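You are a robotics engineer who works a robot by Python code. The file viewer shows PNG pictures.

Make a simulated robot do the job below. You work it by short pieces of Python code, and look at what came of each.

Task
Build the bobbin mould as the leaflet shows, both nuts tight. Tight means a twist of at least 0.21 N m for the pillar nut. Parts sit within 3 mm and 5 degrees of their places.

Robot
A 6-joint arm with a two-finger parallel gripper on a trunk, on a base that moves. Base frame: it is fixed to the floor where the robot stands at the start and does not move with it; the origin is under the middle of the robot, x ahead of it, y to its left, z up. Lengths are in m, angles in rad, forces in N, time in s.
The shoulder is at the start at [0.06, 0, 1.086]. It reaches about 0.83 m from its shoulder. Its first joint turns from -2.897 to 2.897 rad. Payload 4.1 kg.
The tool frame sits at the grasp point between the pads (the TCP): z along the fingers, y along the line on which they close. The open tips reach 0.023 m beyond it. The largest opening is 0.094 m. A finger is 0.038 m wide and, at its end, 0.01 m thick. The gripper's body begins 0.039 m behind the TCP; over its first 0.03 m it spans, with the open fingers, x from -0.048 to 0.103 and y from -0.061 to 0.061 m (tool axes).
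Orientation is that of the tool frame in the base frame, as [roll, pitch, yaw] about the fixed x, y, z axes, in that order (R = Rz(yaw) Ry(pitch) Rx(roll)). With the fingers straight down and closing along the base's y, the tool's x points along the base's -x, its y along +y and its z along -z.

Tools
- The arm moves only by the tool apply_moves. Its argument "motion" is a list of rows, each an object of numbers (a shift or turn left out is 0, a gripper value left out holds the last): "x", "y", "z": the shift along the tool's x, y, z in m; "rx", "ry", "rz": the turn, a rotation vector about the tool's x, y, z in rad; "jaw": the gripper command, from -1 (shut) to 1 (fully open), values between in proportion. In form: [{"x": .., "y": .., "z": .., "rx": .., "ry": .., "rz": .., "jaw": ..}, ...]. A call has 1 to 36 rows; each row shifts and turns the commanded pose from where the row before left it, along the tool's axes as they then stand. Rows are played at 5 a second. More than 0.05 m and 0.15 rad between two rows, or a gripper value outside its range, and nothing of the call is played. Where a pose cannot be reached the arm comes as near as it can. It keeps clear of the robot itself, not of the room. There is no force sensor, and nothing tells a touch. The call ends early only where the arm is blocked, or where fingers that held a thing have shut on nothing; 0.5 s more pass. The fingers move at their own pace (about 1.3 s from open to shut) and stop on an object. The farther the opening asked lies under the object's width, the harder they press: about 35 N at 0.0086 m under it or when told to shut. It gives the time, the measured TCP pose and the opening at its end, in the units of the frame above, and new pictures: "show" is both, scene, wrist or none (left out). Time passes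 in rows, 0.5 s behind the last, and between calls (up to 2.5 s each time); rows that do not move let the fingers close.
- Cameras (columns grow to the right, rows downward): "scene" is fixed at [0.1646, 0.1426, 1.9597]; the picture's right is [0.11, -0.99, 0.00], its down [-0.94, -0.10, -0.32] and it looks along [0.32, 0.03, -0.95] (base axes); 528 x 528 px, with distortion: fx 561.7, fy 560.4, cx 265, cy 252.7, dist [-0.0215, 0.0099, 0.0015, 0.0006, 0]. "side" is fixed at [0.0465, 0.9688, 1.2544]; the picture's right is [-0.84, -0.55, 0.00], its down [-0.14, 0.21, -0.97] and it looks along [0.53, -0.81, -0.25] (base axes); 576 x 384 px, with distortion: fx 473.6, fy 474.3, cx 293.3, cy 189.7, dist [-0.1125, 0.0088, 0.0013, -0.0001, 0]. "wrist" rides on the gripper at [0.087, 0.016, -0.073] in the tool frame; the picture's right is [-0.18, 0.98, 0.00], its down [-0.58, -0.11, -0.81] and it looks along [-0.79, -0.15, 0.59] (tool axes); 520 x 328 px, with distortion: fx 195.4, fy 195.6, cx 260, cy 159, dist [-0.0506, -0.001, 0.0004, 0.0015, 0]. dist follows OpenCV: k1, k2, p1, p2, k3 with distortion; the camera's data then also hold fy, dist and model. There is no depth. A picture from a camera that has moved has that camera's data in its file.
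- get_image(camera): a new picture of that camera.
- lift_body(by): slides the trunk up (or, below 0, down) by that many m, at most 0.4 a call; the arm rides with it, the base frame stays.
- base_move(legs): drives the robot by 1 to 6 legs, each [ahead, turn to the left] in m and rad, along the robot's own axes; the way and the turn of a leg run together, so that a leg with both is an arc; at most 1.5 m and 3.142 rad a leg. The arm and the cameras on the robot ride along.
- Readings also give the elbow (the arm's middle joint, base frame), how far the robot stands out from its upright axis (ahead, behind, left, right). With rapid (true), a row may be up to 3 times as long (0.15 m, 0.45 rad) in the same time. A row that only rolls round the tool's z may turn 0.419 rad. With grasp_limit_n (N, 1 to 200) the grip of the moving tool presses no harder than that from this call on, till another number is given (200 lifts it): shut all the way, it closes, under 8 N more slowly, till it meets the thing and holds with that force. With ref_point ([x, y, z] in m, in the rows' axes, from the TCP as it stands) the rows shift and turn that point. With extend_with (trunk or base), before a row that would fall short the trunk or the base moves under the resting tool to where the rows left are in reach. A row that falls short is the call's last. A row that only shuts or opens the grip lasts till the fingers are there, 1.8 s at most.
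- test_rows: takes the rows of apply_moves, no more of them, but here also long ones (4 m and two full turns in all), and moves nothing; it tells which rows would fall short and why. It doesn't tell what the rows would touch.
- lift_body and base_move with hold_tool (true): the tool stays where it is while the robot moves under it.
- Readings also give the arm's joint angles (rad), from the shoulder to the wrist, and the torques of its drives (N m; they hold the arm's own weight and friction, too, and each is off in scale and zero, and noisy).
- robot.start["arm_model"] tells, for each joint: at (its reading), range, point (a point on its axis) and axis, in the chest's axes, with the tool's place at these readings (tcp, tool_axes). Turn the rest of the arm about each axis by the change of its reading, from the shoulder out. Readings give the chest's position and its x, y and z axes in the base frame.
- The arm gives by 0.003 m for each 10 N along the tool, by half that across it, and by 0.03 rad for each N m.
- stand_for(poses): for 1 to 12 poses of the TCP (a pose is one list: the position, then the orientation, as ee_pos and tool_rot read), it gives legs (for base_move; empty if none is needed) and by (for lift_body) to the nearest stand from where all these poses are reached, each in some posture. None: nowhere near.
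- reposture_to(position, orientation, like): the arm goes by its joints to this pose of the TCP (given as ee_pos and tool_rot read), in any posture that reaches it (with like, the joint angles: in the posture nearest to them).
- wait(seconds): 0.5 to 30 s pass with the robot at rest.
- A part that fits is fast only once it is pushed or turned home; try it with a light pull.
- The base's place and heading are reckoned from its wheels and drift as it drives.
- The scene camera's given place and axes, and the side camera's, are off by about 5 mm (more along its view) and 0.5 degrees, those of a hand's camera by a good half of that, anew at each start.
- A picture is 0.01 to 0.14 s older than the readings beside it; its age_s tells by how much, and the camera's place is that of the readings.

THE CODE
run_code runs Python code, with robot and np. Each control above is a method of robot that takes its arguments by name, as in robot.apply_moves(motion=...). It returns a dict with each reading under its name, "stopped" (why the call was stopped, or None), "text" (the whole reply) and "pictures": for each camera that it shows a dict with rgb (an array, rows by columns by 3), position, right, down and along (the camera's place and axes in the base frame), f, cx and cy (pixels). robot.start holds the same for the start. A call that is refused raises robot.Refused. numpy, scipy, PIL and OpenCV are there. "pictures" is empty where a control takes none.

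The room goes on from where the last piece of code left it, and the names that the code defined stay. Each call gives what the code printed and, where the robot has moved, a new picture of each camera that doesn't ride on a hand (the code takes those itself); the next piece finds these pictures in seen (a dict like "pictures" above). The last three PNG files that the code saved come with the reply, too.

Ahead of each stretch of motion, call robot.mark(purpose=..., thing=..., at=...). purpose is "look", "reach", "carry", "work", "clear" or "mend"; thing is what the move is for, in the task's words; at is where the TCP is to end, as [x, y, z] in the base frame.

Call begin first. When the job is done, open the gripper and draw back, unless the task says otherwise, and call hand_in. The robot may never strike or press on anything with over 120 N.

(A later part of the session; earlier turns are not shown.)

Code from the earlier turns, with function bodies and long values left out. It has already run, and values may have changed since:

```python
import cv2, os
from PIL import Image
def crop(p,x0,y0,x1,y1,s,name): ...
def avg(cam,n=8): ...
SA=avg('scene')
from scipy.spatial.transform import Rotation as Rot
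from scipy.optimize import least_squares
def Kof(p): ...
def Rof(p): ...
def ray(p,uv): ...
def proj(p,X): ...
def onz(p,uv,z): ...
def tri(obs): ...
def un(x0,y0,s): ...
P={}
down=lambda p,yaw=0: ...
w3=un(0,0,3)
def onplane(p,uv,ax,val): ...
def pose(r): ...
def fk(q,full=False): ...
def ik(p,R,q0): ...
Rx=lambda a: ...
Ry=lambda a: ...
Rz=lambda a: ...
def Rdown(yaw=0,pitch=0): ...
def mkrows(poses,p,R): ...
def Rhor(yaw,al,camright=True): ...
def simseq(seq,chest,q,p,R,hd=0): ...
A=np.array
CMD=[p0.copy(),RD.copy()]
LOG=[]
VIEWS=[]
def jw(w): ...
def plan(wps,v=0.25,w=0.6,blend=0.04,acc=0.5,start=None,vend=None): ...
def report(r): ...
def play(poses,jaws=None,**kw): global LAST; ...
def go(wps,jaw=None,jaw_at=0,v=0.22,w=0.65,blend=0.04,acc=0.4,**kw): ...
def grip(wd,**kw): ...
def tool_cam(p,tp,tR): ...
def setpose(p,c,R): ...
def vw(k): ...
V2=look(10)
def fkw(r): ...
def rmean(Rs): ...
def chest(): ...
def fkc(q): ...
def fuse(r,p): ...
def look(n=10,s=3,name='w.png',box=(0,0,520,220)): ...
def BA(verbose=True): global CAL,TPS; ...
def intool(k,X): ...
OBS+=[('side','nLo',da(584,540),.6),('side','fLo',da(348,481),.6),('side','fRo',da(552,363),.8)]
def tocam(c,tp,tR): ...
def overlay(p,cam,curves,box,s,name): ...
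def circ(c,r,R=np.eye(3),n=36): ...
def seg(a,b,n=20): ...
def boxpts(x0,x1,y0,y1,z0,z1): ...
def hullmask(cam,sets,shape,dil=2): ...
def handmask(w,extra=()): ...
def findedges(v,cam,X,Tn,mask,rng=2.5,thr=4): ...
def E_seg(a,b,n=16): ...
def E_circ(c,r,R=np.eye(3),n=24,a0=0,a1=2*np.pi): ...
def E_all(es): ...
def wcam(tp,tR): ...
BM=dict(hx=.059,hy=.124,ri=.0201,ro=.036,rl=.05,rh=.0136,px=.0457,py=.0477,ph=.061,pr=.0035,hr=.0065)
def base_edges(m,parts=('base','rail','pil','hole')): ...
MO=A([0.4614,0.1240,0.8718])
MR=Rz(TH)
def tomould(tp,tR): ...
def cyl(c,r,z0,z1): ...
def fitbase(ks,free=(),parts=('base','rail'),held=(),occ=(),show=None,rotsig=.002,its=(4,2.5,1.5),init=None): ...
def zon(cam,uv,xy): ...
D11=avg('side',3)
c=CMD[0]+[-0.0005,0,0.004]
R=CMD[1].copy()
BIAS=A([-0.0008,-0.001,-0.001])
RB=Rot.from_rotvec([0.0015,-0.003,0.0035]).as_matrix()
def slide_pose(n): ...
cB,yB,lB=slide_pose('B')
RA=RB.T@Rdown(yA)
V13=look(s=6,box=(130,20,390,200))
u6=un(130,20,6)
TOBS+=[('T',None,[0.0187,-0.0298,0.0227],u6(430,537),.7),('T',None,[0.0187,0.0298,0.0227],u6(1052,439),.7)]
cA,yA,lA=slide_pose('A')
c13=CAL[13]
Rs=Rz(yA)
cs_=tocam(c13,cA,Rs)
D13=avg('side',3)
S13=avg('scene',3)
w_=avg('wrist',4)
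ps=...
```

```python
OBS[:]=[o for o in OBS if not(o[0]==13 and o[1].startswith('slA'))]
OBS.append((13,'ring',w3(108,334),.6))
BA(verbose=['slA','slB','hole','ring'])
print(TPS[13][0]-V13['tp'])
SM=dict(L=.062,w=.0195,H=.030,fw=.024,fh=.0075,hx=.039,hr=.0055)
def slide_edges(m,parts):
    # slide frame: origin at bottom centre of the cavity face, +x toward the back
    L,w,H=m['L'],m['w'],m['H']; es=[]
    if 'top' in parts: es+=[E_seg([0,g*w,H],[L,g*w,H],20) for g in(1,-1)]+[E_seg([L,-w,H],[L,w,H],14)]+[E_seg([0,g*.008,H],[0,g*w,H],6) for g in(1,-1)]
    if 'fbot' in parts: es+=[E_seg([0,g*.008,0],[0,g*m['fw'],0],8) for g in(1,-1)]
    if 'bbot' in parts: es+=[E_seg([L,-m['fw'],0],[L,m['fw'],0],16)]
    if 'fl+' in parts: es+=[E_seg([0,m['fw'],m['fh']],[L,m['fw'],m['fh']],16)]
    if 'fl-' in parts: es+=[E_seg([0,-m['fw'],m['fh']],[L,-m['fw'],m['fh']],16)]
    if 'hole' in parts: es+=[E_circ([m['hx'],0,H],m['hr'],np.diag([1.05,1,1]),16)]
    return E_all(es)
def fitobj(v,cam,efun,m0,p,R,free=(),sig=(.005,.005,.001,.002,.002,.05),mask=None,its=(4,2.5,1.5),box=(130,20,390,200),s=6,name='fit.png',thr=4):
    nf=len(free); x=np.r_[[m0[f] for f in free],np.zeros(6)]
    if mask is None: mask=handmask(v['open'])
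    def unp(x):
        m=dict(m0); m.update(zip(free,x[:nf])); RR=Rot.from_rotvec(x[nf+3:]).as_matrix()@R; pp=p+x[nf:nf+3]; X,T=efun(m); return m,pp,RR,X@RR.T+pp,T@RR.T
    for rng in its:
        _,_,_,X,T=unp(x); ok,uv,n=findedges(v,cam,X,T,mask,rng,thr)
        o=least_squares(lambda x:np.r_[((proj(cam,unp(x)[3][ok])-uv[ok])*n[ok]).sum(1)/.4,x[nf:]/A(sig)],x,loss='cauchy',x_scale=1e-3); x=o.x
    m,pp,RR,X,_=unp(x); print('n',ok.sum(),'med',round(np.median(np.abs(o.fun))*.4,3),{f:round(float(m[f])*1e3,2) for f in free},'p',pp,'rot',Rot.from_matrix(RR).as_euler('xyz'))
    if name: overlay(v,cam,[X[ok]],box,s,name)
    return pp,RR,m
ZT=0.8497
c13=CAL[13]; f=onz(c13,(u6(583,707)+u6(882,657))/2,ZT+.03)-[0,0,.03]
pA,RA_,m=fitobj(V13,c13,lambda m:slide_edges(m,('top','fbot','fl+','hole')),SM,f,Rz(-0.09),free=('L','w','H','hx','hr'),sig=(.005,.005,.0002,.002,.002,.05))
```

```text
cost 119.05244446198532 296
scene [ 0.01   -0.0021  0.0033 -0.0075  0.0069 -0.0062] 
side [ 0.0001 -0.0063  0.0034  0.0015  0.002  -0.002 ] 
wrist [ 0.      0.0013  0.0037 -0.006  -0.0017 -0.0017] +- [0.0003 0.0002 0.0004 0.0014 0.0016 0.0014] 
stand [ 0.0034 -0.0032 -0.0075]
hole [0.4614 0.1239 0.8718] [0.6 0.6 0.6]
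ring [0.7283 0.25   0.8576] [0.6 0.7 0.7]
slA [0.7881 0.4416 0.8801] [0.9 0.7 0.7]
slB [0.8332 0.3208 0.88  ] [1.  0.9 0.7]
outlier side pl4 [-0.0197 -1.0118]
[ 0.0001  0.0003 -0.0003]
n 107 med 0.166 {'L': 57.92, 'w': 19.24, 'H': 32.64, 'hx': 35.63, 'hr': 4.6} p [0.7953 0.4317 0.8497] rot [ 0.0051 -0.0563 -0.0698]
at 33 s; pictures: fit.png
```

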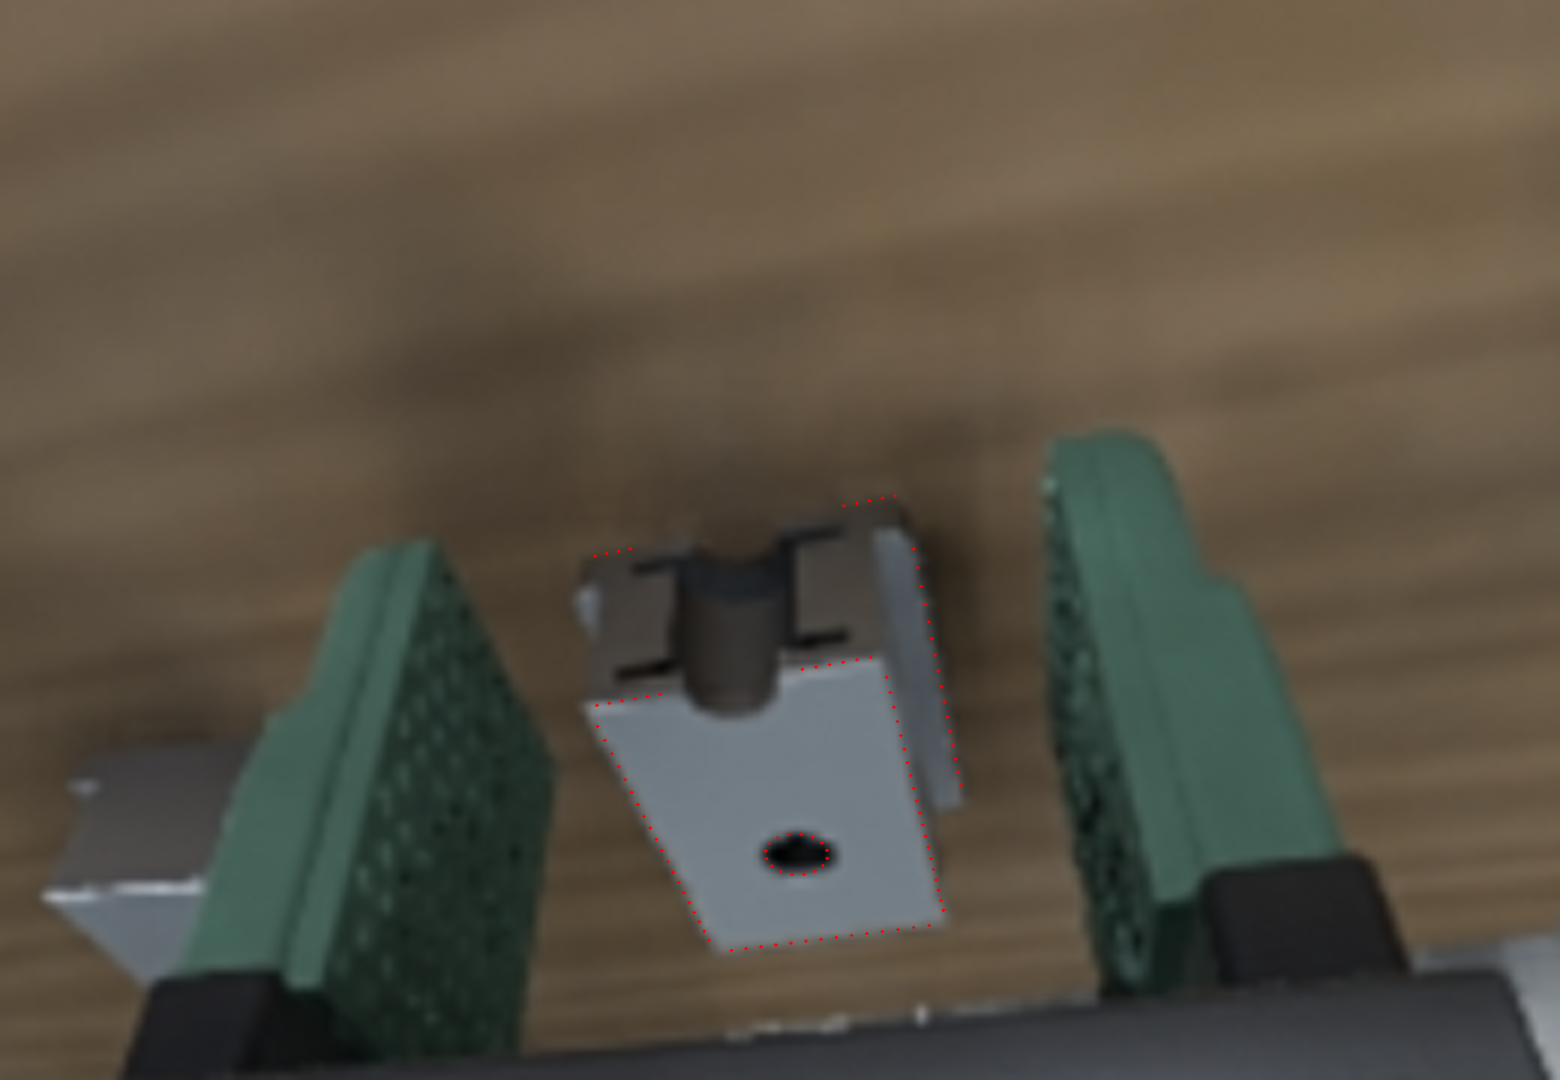

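```python
rob=lambda r: np.sign(r)*np.sqrt(np.log1p(r*r))
def fitobj(v,cam,efun,m0,p,R,free=(),sig=(.005,.005,.001,.002,.002,.05),mask=None,its=(4,2.5,1.5),box=(130,20,390,200),s=6,name='fit.png',thr=4):
    nf=len(free); x=np.r_[[m0[f] for f in free],np.zeros(6)]
    if mask is None: mask=handmask(v['open'])
    def unp(x):
        m=dict(m0); m.update(zip(free,x[:nf])); RR=Rot.from_rotvec(x[nf+3:]).as_matrix()@R; pp=p+x[nf:nf+3]; X,T=efun(m); return m,pp,RR,X@RR.T+pp,T@RR.T
    for rng in its:
        _,_,_,X,T=unp(x); ok,uv,n=findedges(v,cam,X,T,mask,rng,thr)
        o=least_squares(lambda x:np.r_[rob(((proj(cam,unp(x)[3][ok])-uv[ok])*n[ok]).sum(1)/.4),x[nf:]/A(sig)],x,x_scale=1e-3); x=o.x
    m,pp,RR,X,_=unp(x); print('n',ok.sum(),'med',round(np.median(np.abs(o.fun))*.4,3),{f:round(float(m[f])*1e3,2) for f in free},'p',pp,'rot',Rot.from_matrix(RR).as_euler('xyz'))
    if name: overlay(v,cam,[X[ok]],box,s,name)
    return pp,RR,m
def fitbase(ks,free=(),parts=('base','rail'),held=(),occ=(),show=None,rotsig=.0012,its=(4,2.5,1.5),efun=None):
    vs=[VIEWS[k] for k in ks]; ini=[tomould(v['tp'],v['tR']) for v in vs]; nf=len(free)
    efun=efun or (lambda m:base_edges(m,parts))
    x=np.r_[[BM[f] for f in free],np.zeros(6*len(ks))]
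    def unp(x):
        m=dict(BM); m.update(zip(free,x[:nf]))
        return m,[(a+x[nf+6*i:nf+6*i+3],Rot.from_rotvec(x[nf+6*i+3:nf+6*i+6]).as_matrix()@b) for i,(a,b) in enumerate(ini)]
    for rng in its:
        m,tps=unp(x); X,Tn=efun(m); M=[]
        for v,tp in zip(vs,tps):
            cam=wcam(*tp); mk=handmask(v['open'],held)|hullmask(cam,[cyl([g*m['px'],g*m['py']],.008,0,.043) for g in(1,-1)]+[cyl([g*m['px'],g*m['py']],.004,.043,.061) for g in(1,-1)]+list(occ),(328,520))
            M.append(findedges(v,cam,X,Tn,mk,rng))
        def res(x):
            m,tps=unp(x); X,_=efun(m)
            return np.concatenate([rob(((proj(wcam(*tp),X[ok])-uv[ok])*n[ok]).sum(1)/.4) for tp,(ok,uv,n) in zip(tps,M)]+[x[nf:]/np.tile([.002]*3+[rotsig]*3,len(ks))])
        s=least_squares(res,x,x_scale=1e-3); x=s.x
    m,tps=unp(x); print('n',len(s.fun),'med res px',round(np.median(np.abs(s.fun))*.4,3),{f:round(float(m[f])*1e3,2) for f in free})
    for i,(k,tp) in enumerate(zip(ks,tps)):
        VIEWS[k]['m']=tp; print(k,'tool in mould mm',np.round(tp[0]*1e3,2),'corr',np.round(x[nf+6*i:nf+6*i+6]*1e3,1))
    if show is not None:
        i=ks.index(show); ok=M[i][0]; overlay(vs[i],wcam(*tps[i]),[efun(m)[0][ok]],(0,0,520,220),3,'fit.png')
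    return m
pA,RA_,m=fitobj(V13,c13,lambda m:slide_edges(m,('top','fbot','fl+','hole')),SM,f,Rz(-0.09),free=('L','w','H','hx','hr','fw'),sig=(.005,.005,.0002,.002,.002,.05),name=None)
# rigid offset between my CMD record and the real commanded pose
def cmdfit(ks):
    def res(x):
        Rr=Rot.from_rotvec(x[3:]).as_matrix(); o=[]
        for k in ks:
            v=VIEWS[k]; o+=[(V2['tp']+Rr@(v['cmd'][0]-V2['tp'])+x[:3]-v['tp'])/.0007,Rot.from_matrix(Rr@v['cmd'][1]@v['tR'].T).as_rotvec()/.002]
        return np.concatenate(o)
    s=least_squares(res,np.zeros(6)); print(s.x); print(np.round(s.fun.reshape(-1,6)*A([.7]*3+[2]*3),1)); return s.x
cmdfit([3,4,5,6,11,13])
```

```text
n 107 med 0.106 {'L': 64.48, 'w': 19.92, 'H': 30.49, 'hx': 39.27, 'hr': 5.0, 'fw': 25.29} p [0.7954 0.4307 0.8497] rot [-0.0001 -0.     -0.0795]
[-0.0017 -0.0014 -0.0007  0.0012 -0.0023  0.0021]
[[-1.4  0.2  1.1  0.2 -0.8 -0.8]
 [-1.3  0.4 -0.3 -0.5  0.5 -0.7]
 [-0.1  0.  -0.1 -0.5  1.2 -1.9]
 [ 0.1 -0.6  1.  -1.1  1.2 -1.9]
 [ 1.2 -1.2 -0.4 -0.2  0.5 -1.2]
 [ 1.5  1.1 -1.3  2.8 -4.8 -1.3]]
at 33 s; pictures: none, as the robot has not moved
```

```python
SM.update(L=.064,w=.0198,H=.0305,fw=.025,hx=.039,hr=.005)
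Rr=Rot.from_rotvec([0.0010,-0.002,0.003]).as_matrix()
CMD[:]=[V2['tp']+Rr@(CMD[0]-V2['tp'])+[-0.0015,-0.0014,-0.0007],Rr@CMD[1]]
PH=0.24
g=pA+RA_@A([0.029,0,0.0437]); Rg=Rdown(-0.0795,PH)
robot.mark(purpose='reach',thing='first slide',at=g.tolist())
r=go([(g+[-0.03,0.0024,0.019],Rdown(-0.085,PH*.6),0.08),(g,Rg,0.06)],blend=0.015,w=0.4)
V14=look(s=3)
pt,Rt,m=fitobj(V14,CAL['T'],lambda m:slide_edges(m,('top','fbot','fl+','hole')),SM,V14['tR'].T@(pA-V14['tp']),V14['tR'].T@RA_,sig=(.002,.002,.001,.003,.003,.03))
```

```text
t 34.8 pos [0.8239 0.4291 0.8937] meas-cmd mm [-0.4  0.7  0.3] rot mrad [ 2.   4.9 -3.7] open 0.0592 stopped None
  q [0.11, 1.166, 0.0, 0.841, -0.04, 0.899, 0.154] tq [0.72, -21.31, 0.08, -6.57, -0.02, -0.3, 0.0] chest [0.1023, 0.3926, 1.0871]
view 14 fused-cmd [-0.4  0.2  1. ] [ 0.5  2.7 -4.3] src [[-0.4, 0.7, 0.3], [-0.6, 0.1, 1.3], [-0.1, -0.3, 1.4]]
n 60 med 0.174 {} p [ 0.0366 -0.0014  0.0371] rot [-3.1402 -0.2376  3.1346]
at 35 s; pictures: scene, side, w.png, fit.png
```

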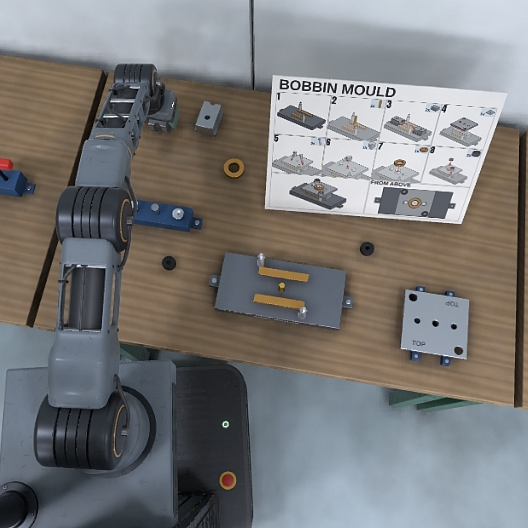

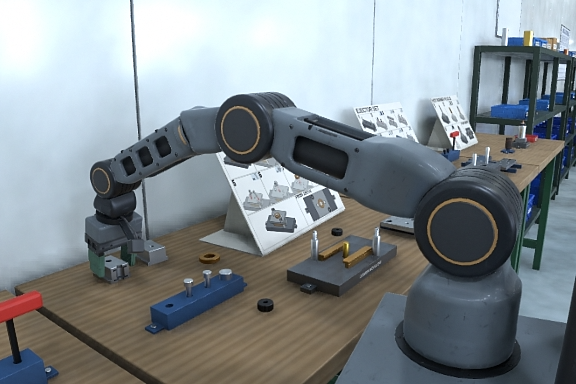

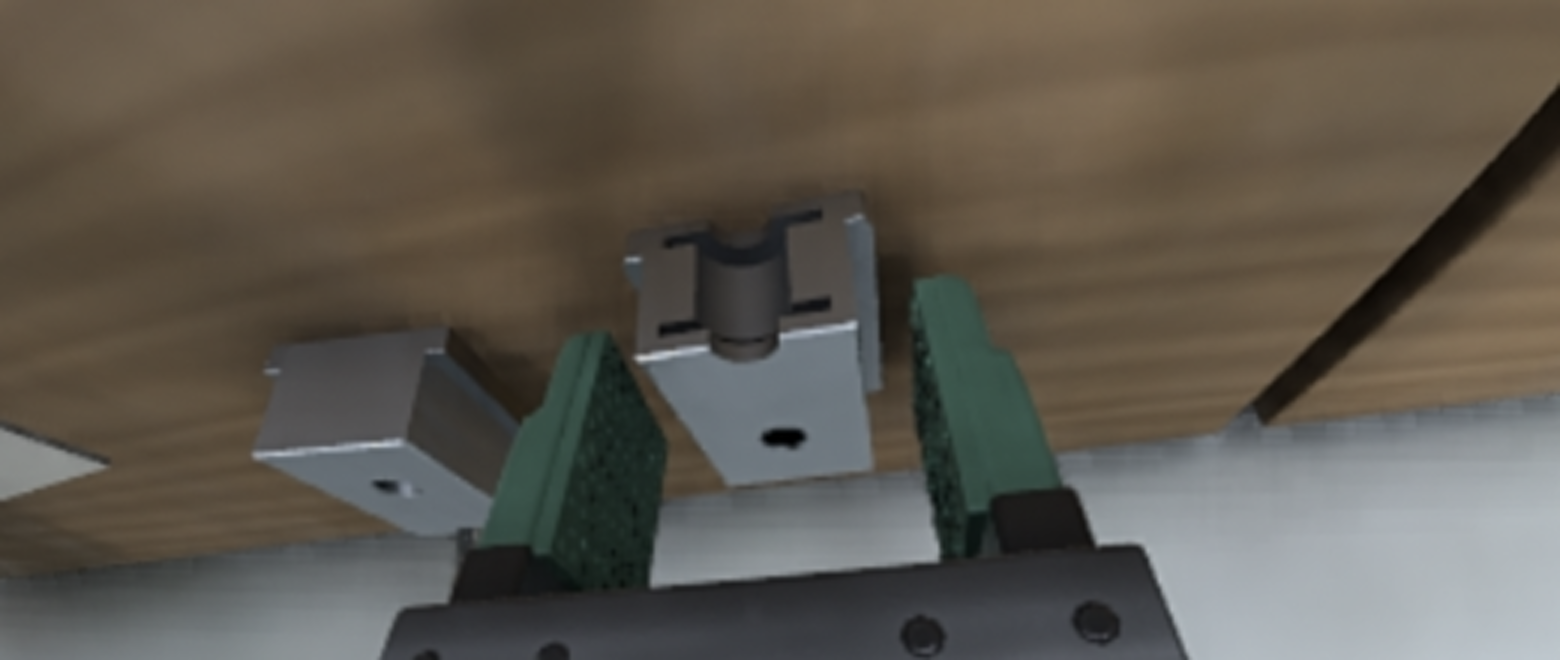

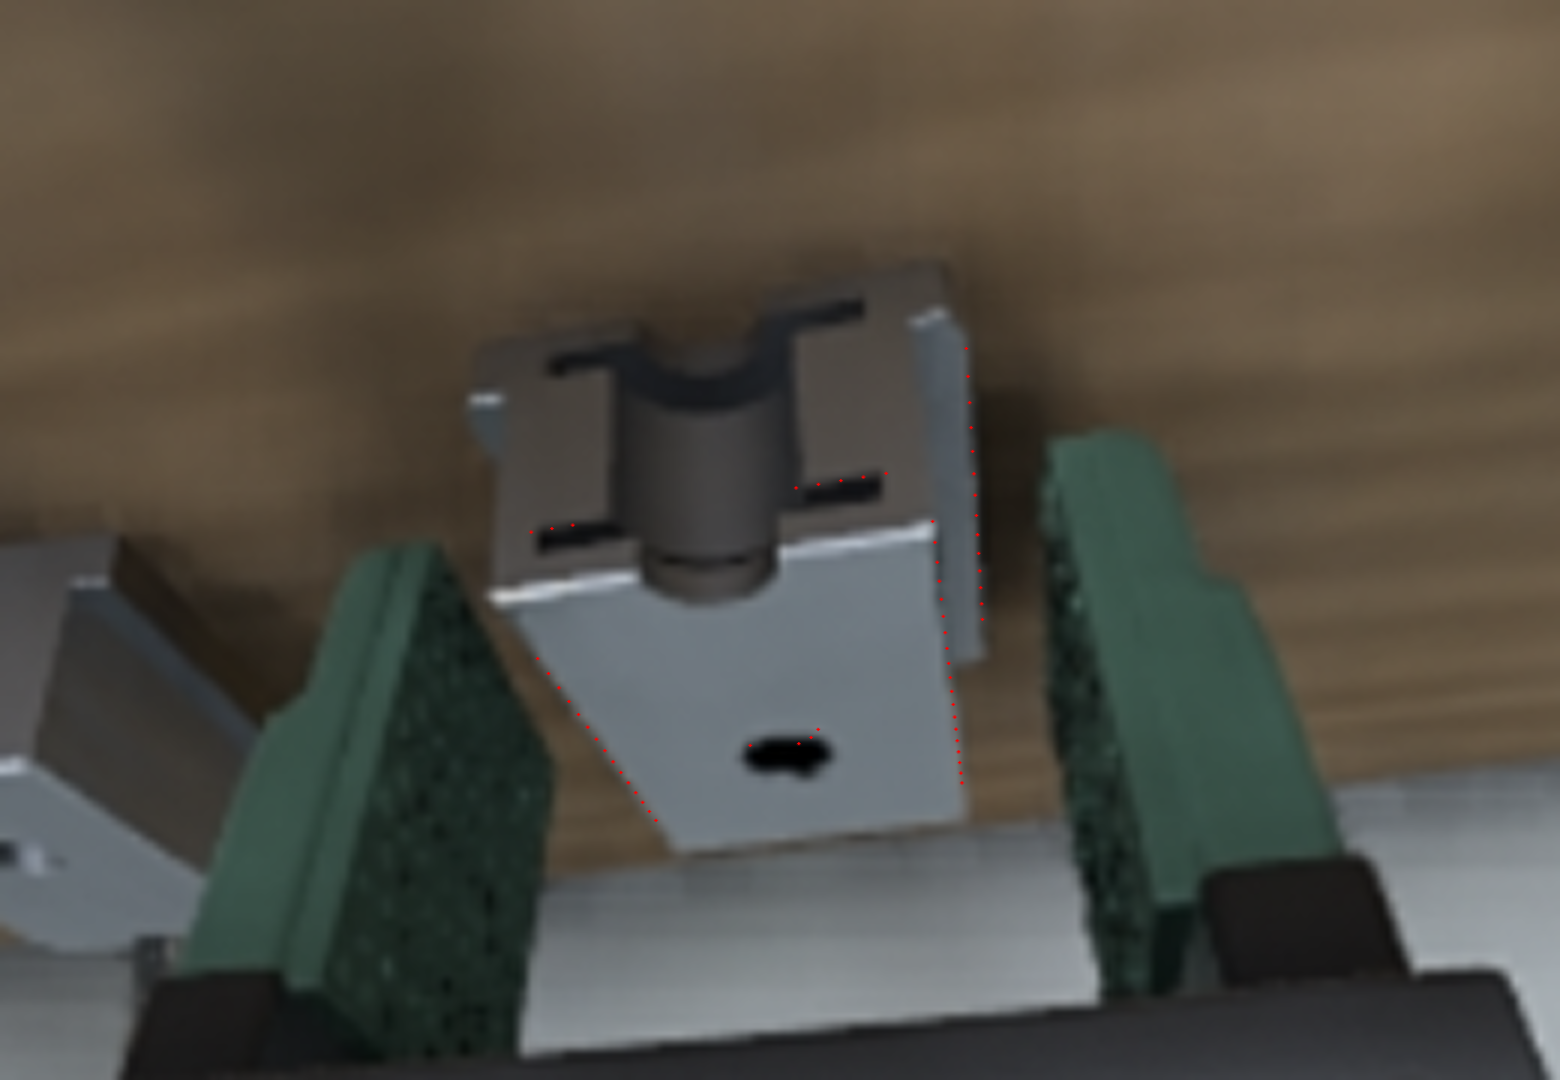

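```python
c14=wcam(V14['tp'],V14['tR'])
cs4=[u6(490,598),u6(934,523),u6(969,818),u6(677,854)]
print(onz(c14,A(cs4),ZT+.0305)); print(onz(c14,A([u6(475,344),u6(945,260)]),ZT))
print('slide B',onz(c14,A([w3(251,456),w3(404,442)]),ZT+.0305),P['slB_c3'],P['slB_c4'])
f=onz(c14,A(cs4[:2]),ZT+.0305).mean(0)-[0,0,.0305]
pA,RA_,m=fitobj(V14,c14,lambda m:slide_edges(m,('top','fbot','fl+','hole')),SM,f,RA_,free=('L','w','H','hx','hr','fw'),sig=(.005,.005,.0002,.002,.002,.05),its=(2.5,1.5))
D14=avg('side',3)
Image.fromarray(np.hstack([cv2.resize(p['rgb'][225:305,80:170],None,fx=8,fy=8,interpolation=cv2.INTER_CUBIC) for p in(D13,D14)])).save('a.png')
```

```text
[[0.8036 0.4087 0.8802]
 [0.806  0.4487 0.8802]
 [0.8701 0.4441 0.8802]
 [0.8675 0.4036 0.8802]]
[[0.8023 0.4058 0.8497]
 [0.8067 0.4528 0.8497]]
slide B [[0.8073 0.3052 0.8802]
 [0.8148 0.3445 0.8802]] [0.8068 0.3045 0.88  ] [0.814  0.3448 0.8799]
n 109 med 0.137 {'L': 64.48, 'w': 19.81, 'H': 30.53, 'hx': 39.45, 'hr': 4.89, 'fw': 25.04} p [0.8042 0.4288 0.8497] rot [ 0.0002 -0.0002 -0.0754]
at 35 s; pictures: fit.png, a.png
```

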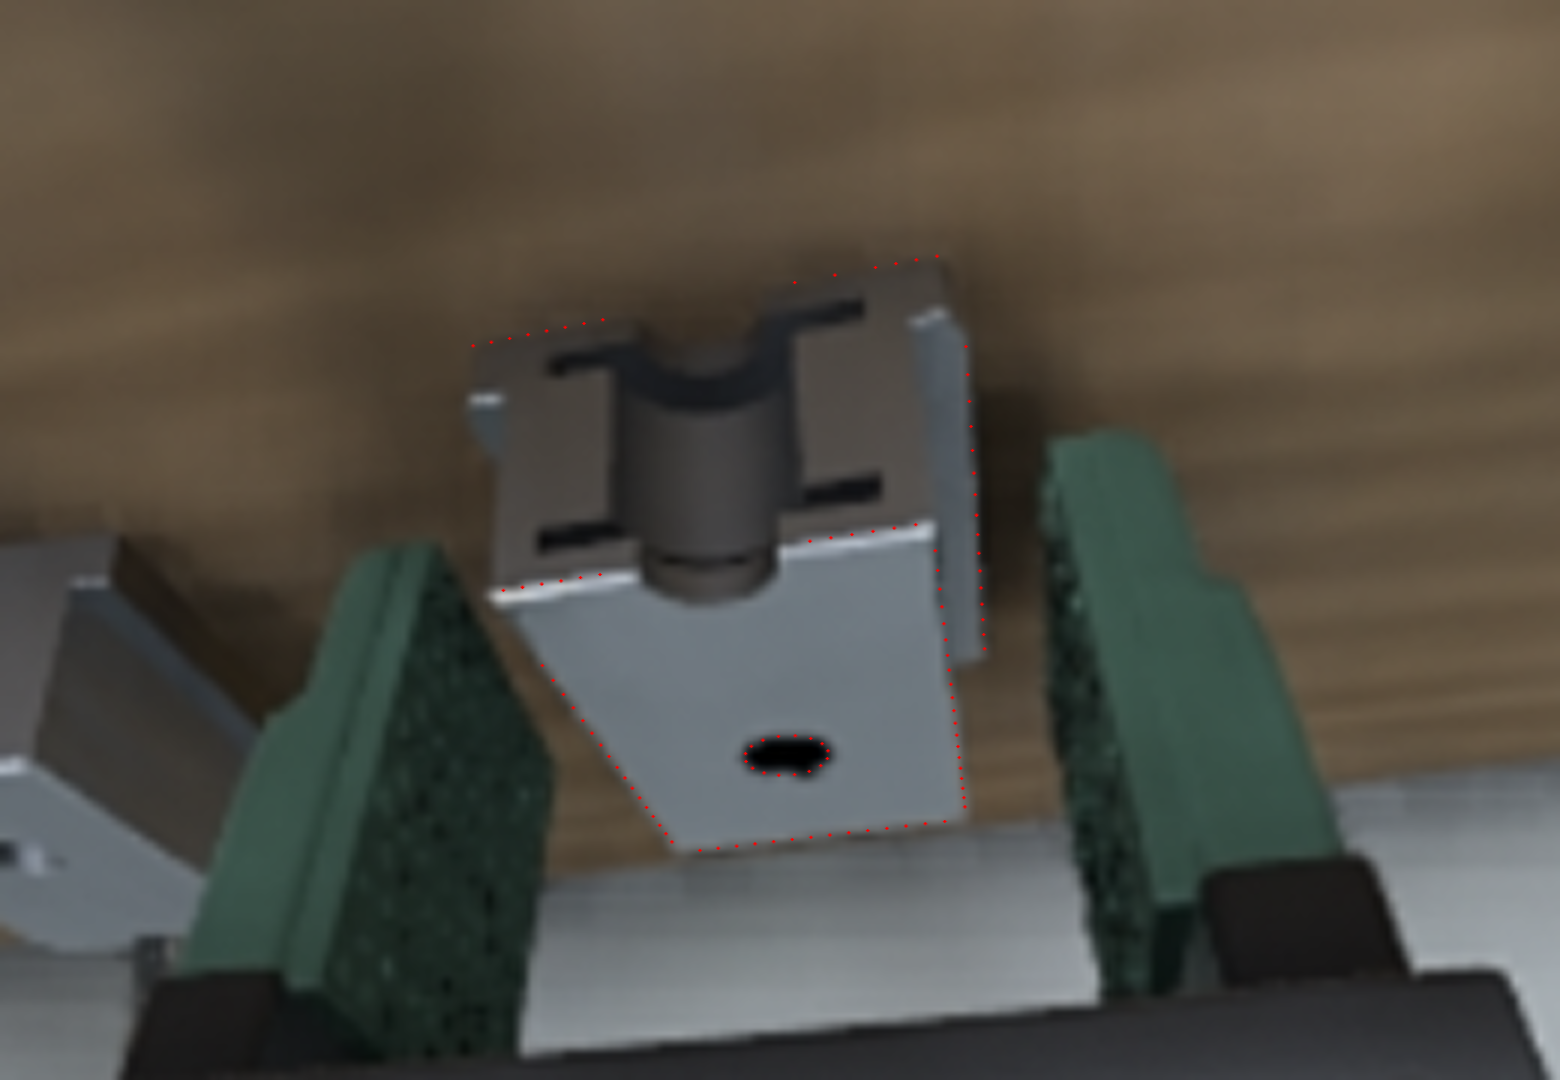

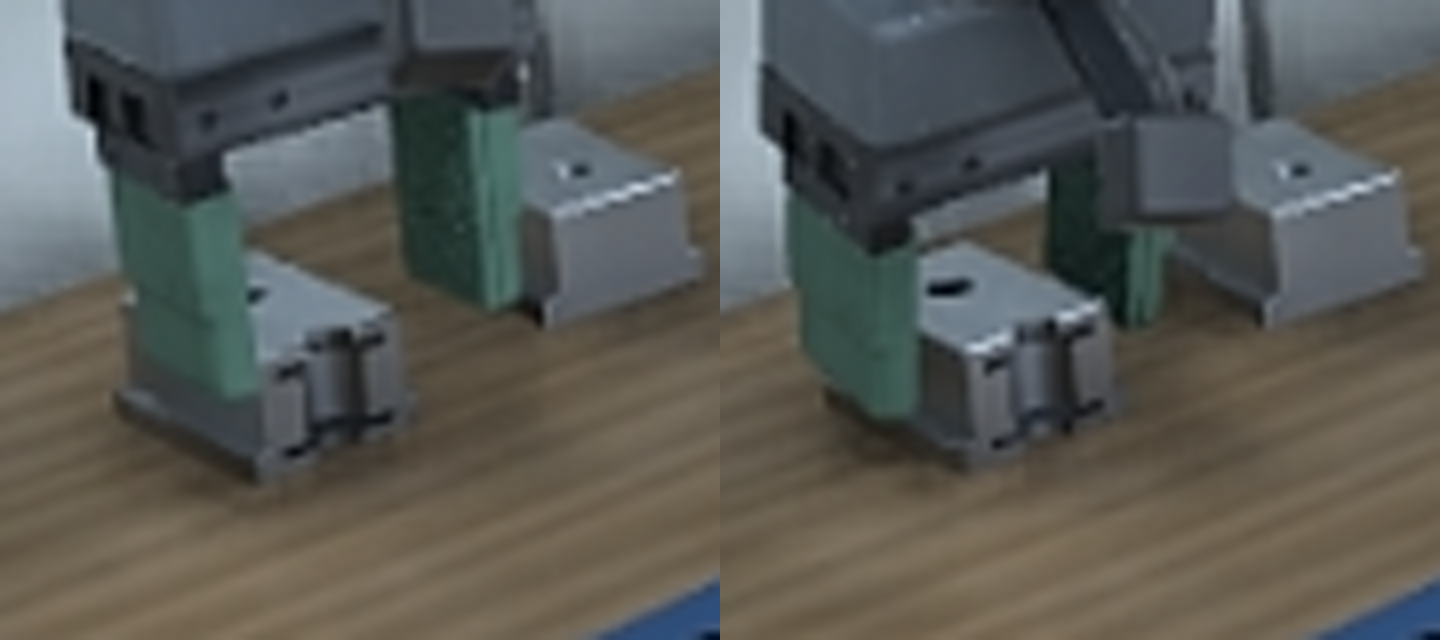

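```python
SM.update(L=.0644,w=.0198,H=.0305,fw=.025,hx=.0394,hr=.005)
g=pA+RA_@A([0.028,0,0.0434])-(V14['tp']-CMD[0]); Rg=Rz(0.008)@CMD[1]
robot.mark(purpose='reach',thing='first slide',at=g.tolist())
ps=plan([(g,Rg)],v=0.04)
r=play(ps+[ps[-1]],[None]*len(ps)+[-1])
V15=look(s=3)
hA=fitobj(V15,CAL['T'],lambda m:slide_edges(m,('top','fbot','hole')),SM,V15['tR'].T@(pA-V15['tp']),V15['tR'].T@RA_,sig=(.002,.002,.001,.003,.003,.03))
```

```text
t 36.8 pos [0.8322 0.4259 0.8925] meas-cmd mm [-0.2 -0.6  0.4] rot mrad [-0.6  0.  -4.2] open 0.0397 stopped None
  q [0.113, 1.213, 0.0, 0.756, -0.037, 0.935, 0.138] tq [0.44, -21.45, 0.11, -6.58, -0.11, -0.61, 0.05] chest [0.1023, 0.3925, 1.0871]
view 15 fused-cmd [-0.1 -0.   0.7] [-0.8  0.5 -3.5] src [[-0.2, -0.6, 0.4], [-0.0, 0.2, 0.9], [-0.0, 0.2, 0.9]]
n 48 med 0.143 {} p [ 0.0374 -0.0001  0.0345] rot [-3.1405 -0.2393 -3.141 ]
at 37 s; pictures: scene, side, w.png, fit.png
```

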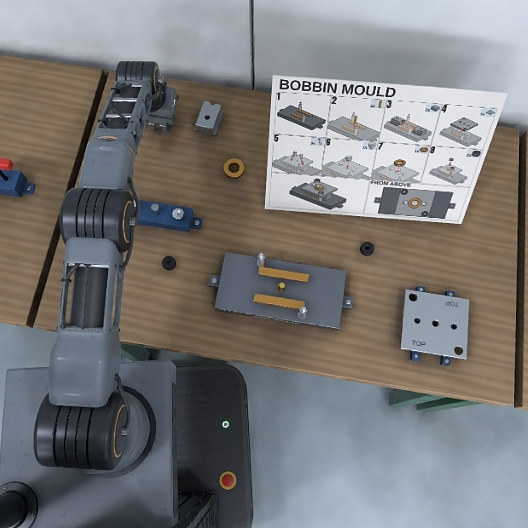

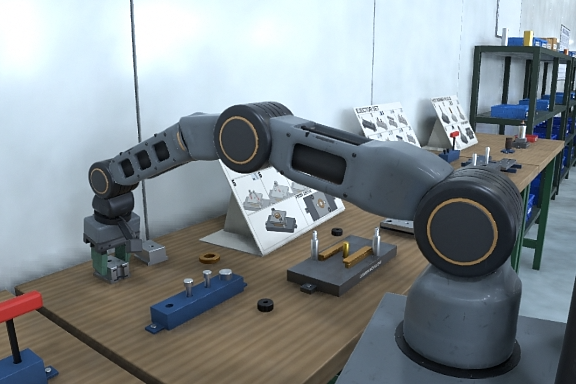

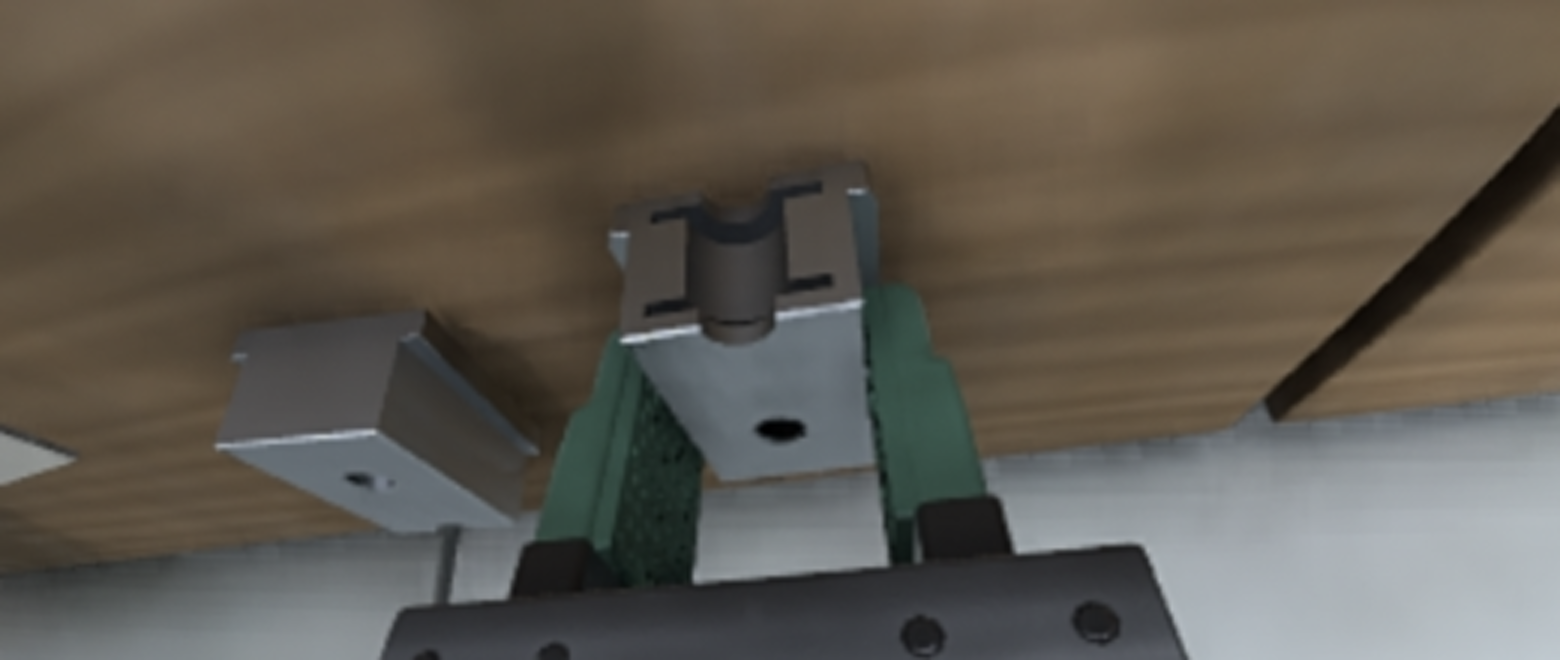

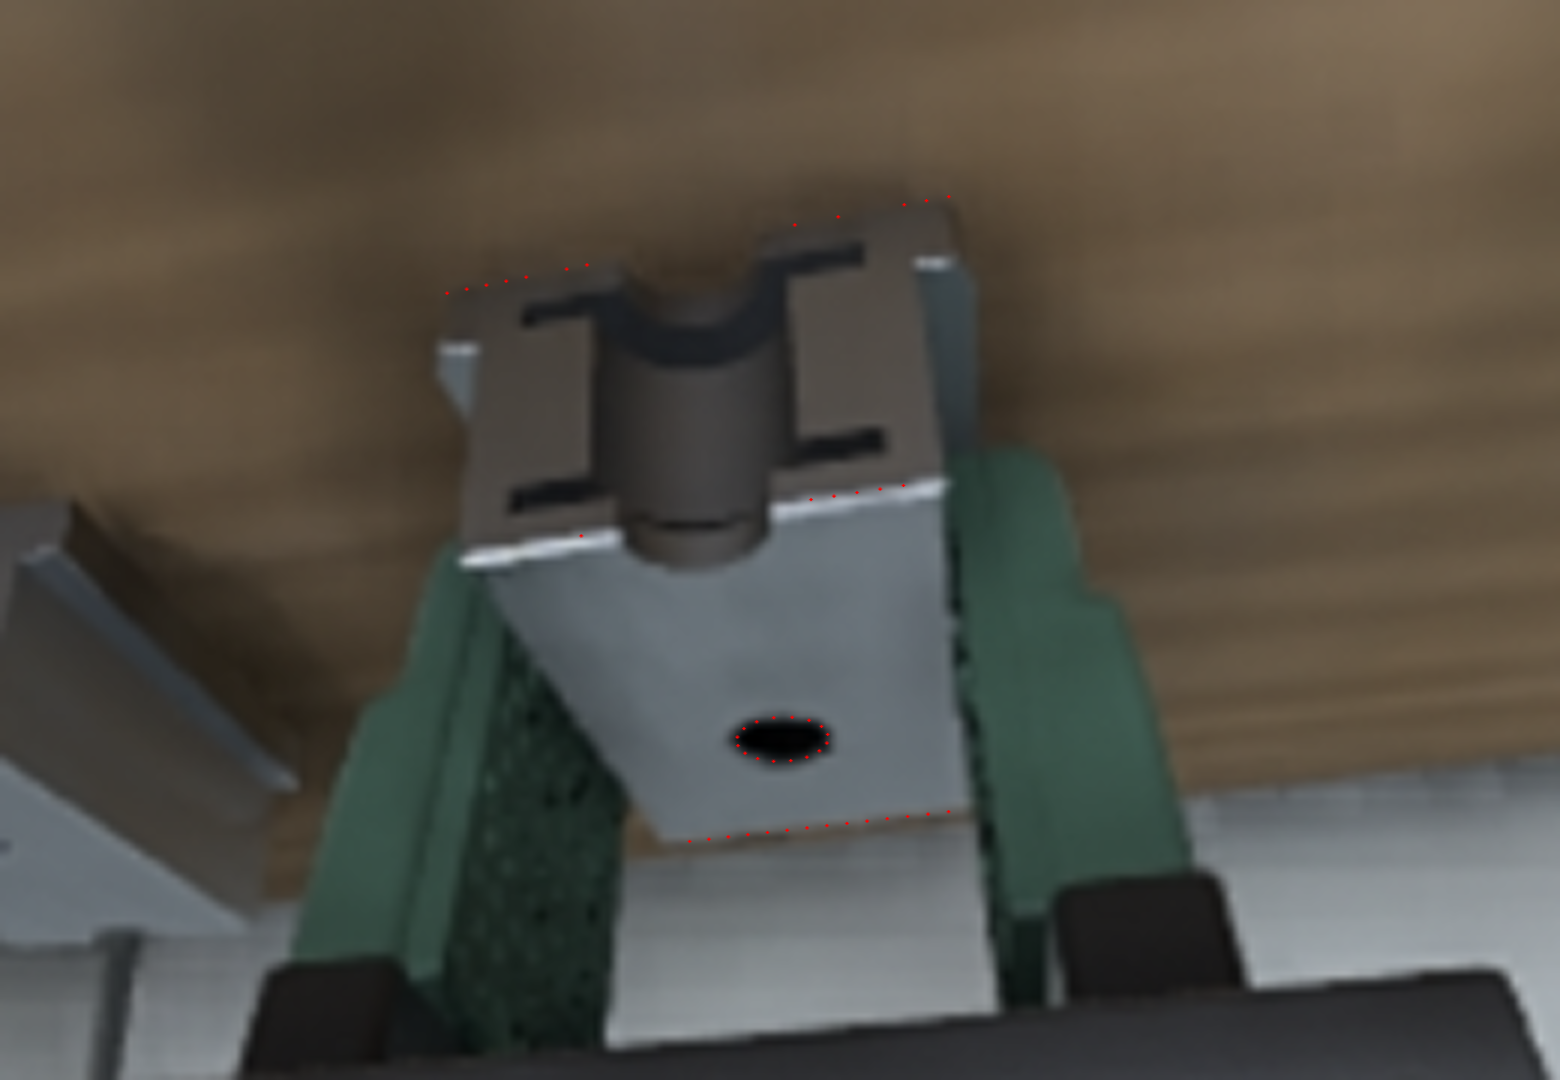

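```python
def toolfor(h,pm,Rm):
    """tool pose (world) that puts the held part (pose h in tool) at pose pm,Rm of the mould frame"""
    R=MR@Rm@h[1].T; return MO+MR@A(pm,float)-R@h[0],R
hA=(A([0.0374,0,0.0345]),Rot.from_euler('xyz',[np.pi,-0.2393,np.pi]).as_matrix())
RsA=Rz(-np.pi/2)
g,Rg=toolfor(hA,[0,-0.057,0.005],RsA)
robot.mark(purpose='carry',thing='first slide',at=toolfor(hA,[0,0,0],RsA)[0].tolist())
c=CMD[0].copy(); R=CMD[1].copy()
r=go([(c+[-0.005,0,0.03],R,0.08),(c+[-0.06,-0.03,0.095],Rz(-0.15)@R,0.16),([0.60,0.27,0.995],Rz(-0.85)@R),(g+[0,0,0.075],Rg),(g,Rg,0.08)],blend=0.04,v=0.2)
V16=look(s=3)
heldA=[boxpts(-.001,.065,-.026,.026,0,.031)@hA[1].T+hA[0]]
m=fitbase([16],held=heldA,occ=[cyl([0,0],.006,0,.033)],show=16)
h=fitobj(V16,CAL['T'],lambda m:slide_edges(m,('top','fbot','hole')),SM,*hA,sig=(.001,.001,.001,.003,.02,.003),name=None)
```

```text
t 41.6 pos [0.4544 0.0403 0.921 ] meas-cmd mm [-1.5  1.3  1.8] rot mrad [-0.6  1.6 -2.2] open 0.0397 stopped None
  q [0.983, 0.557, 0.0, 1.906, -0.342, 0.541, 1.094] tq [0.36, -16.75, 0.22, -6.91, -0.19, -0.25, 0.01] chest [0.1025, 0.3922, 1.0871]
view 16 fused-cmd [-1.6  1.   1.6] [ 0.9  2.2 -1.6] src [[-1.5, 1.3, 1.8], [-1.0, 0.3, 1.2], [-2.3, 1.5, 1.9]]
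n 70 med res px 0.18 {}
16 tool in mould mm [ -0.26 -82.95  49.03] corr [1.4 1.3 0.  0.4 0.1 1.3]
n 52 med 0.107 {} p [ 0.0374 -0.0004  0.0343] rot [-3.1415 -0.2375 -3.1415]
at 42 s; pictures: scene, side, w.png, fit.png
```

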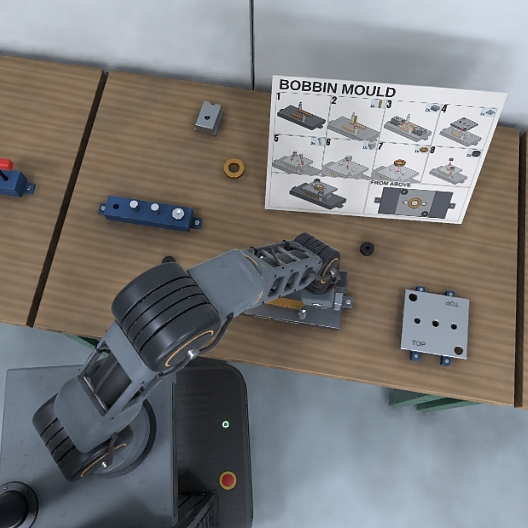

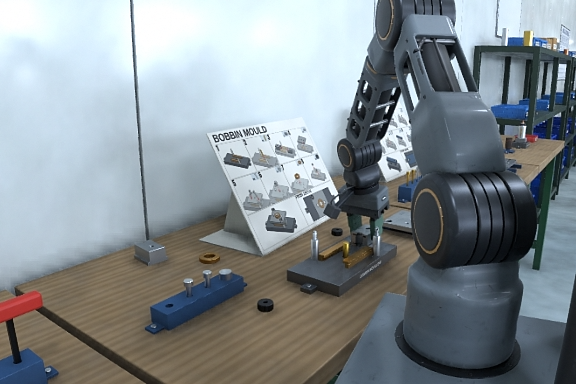

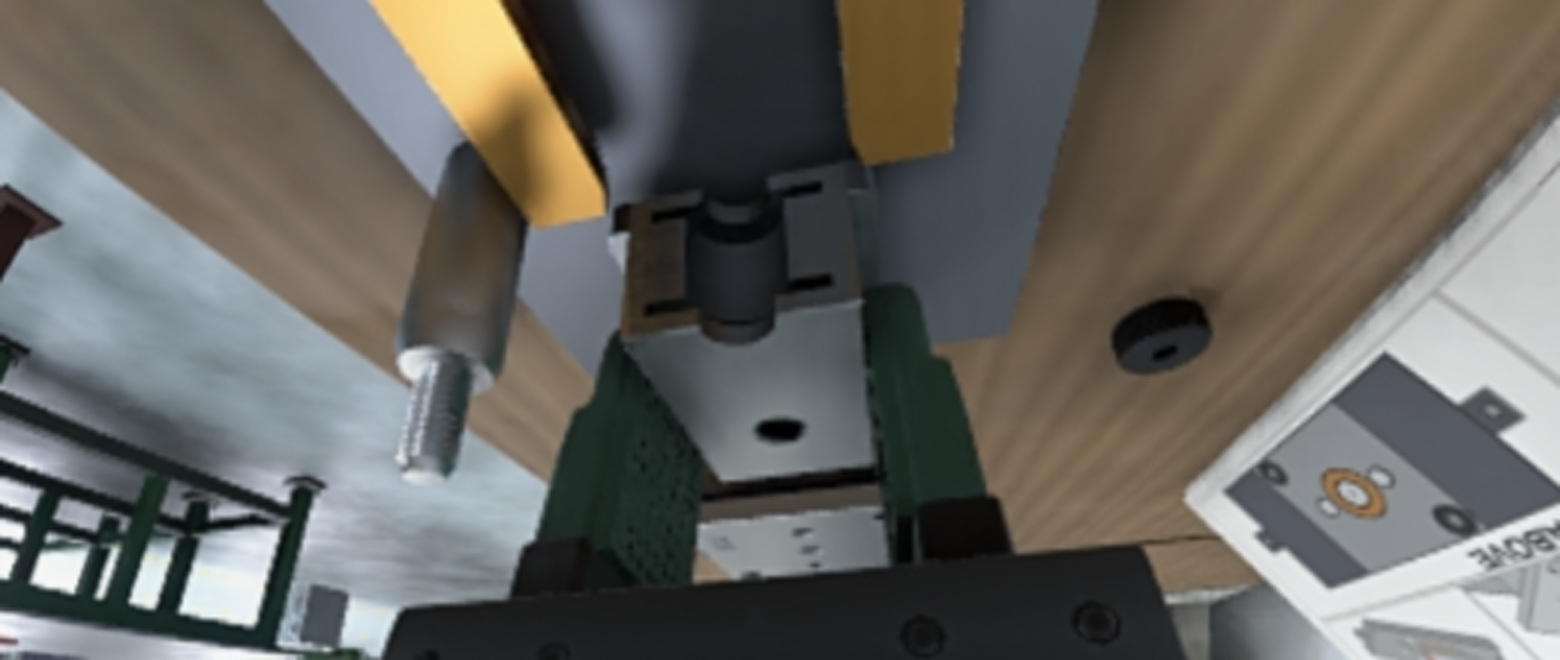

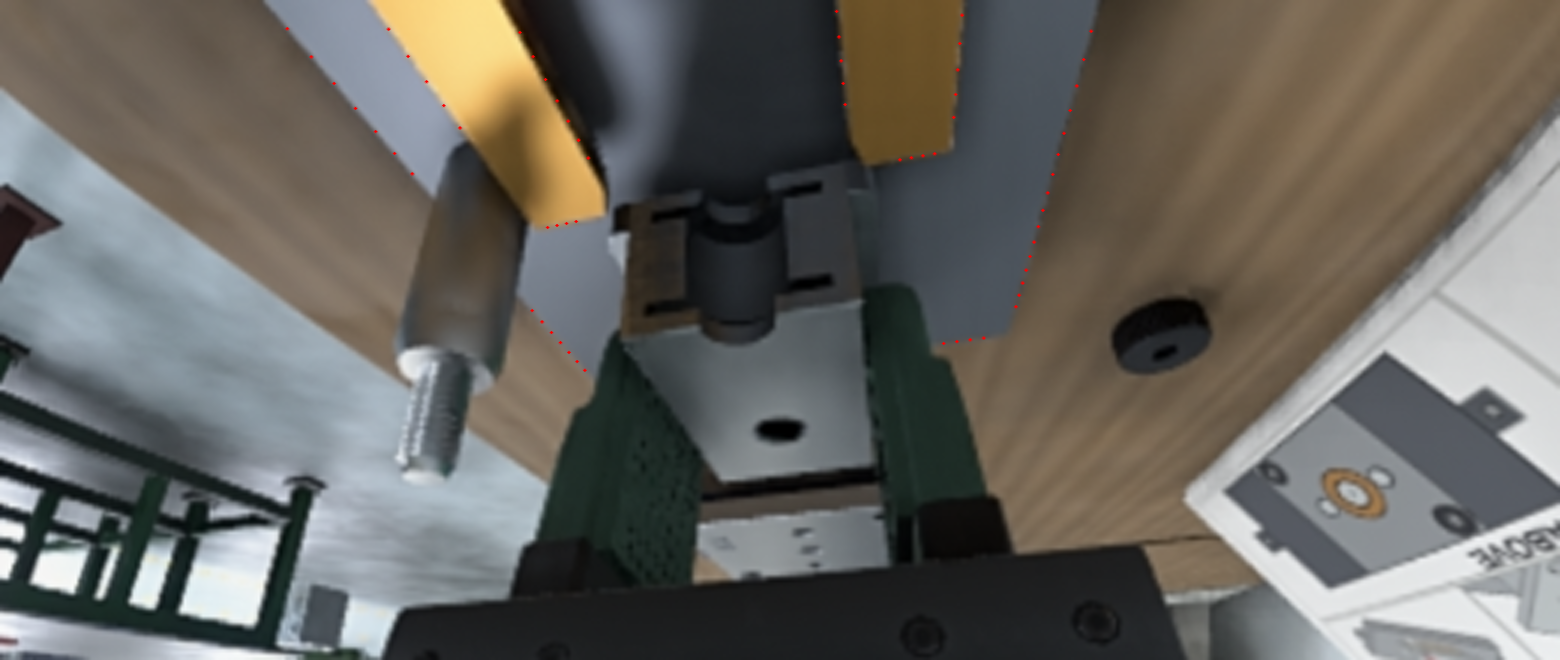

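```python
def partin(v,h):
    tp,tR=v['m']; return tp+tR@h[0],tR@h[1]
def cmdfor(v,h,pm,Rm):
    """command that brings the held part to pm,Rm given where view v saw the tool"""
    tp,tR=v['m']; g,Rg=toolfor(h,pm,Rm)
    return v['cmd'][0]+(g-(MO+MR@tp)),Rg@(MR@tR).T@v['cmd'][1]
hA=(h[0],h[1]); pm,Rm=partin(V16,hA); print(pm*1e3,Rot.from_matrix(Rm@RsA.T).as_rotvec()*1e3)
robot.mark(purpose='carry',thing='first slide',at=toolfor(hA,[0,0,0],RsA)[0].tolist())
r=go([(*cmdfor(V16,hA,[0,-0.0555,-0.0003],RsA),0.025),(*cmdfor(V16,hA,[0,-0.040,-0.0003],RsA),0.02)],blend=0.002)
V17=look(s=3)
m=fitbase([17],held=heldA,occ=[cyl([0,0],.006,0,.033)])
h=fitobj(V17,CAL['T'],lambda m:slide_edges(m,('top','fbot','hole')),SM,*hA,sig=(.001,.001,.001,.003,.02,.003),name=None)
pm,Rm=partin(V17,h); print(pm*1e3,Rot.from_matrix(Rm@RsA.T).as_rotvec()*1e3)
```

```text
[ -0.7758 -54.6708   6.8587] [-0.6497  2.1641 -0.401 ]
t 43.0 pos [0.456  0.0524 0.9159] meas-cmd mm [-1.5 -1.2  3.9] rot mrad [-2.3  0.8 -0.8] open 0.0397 stopped None
  q [0.96, 0.552, 0.0, 1.936, -0.365, 0.52, 1.14] tq [-1.35, -12.24, 0.16, -2.98, 0.11, 0.04, 0.16] chest [0.1018, 0.3922, 1.0871]
view 17 fused-cmd [-1.5 -1.3  4.4] [-1.9  2.2 -1.9] src [[-1.5, -1.2, 3.9], [-1.4, -1.3, 5.2], [-1.5, -1.5, 4.2]]
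n 76 med res px 0.189 {}
17 tool in mould mm [  0.82 -71.22  44.44] corr [ 1.5  0.7 -0.2 -0.4 -0.6  1.3]
n 44 med 0.177 {} p [ 0.0372 -0.0006  0.0345] rot [-3.1415 -0.2379 -3.1416]
[  0.2392 -43.3184   2.0633] [-3.2104 -0.7452 -0.1349]
at 43 s; pictures: scene, side, w.png
```

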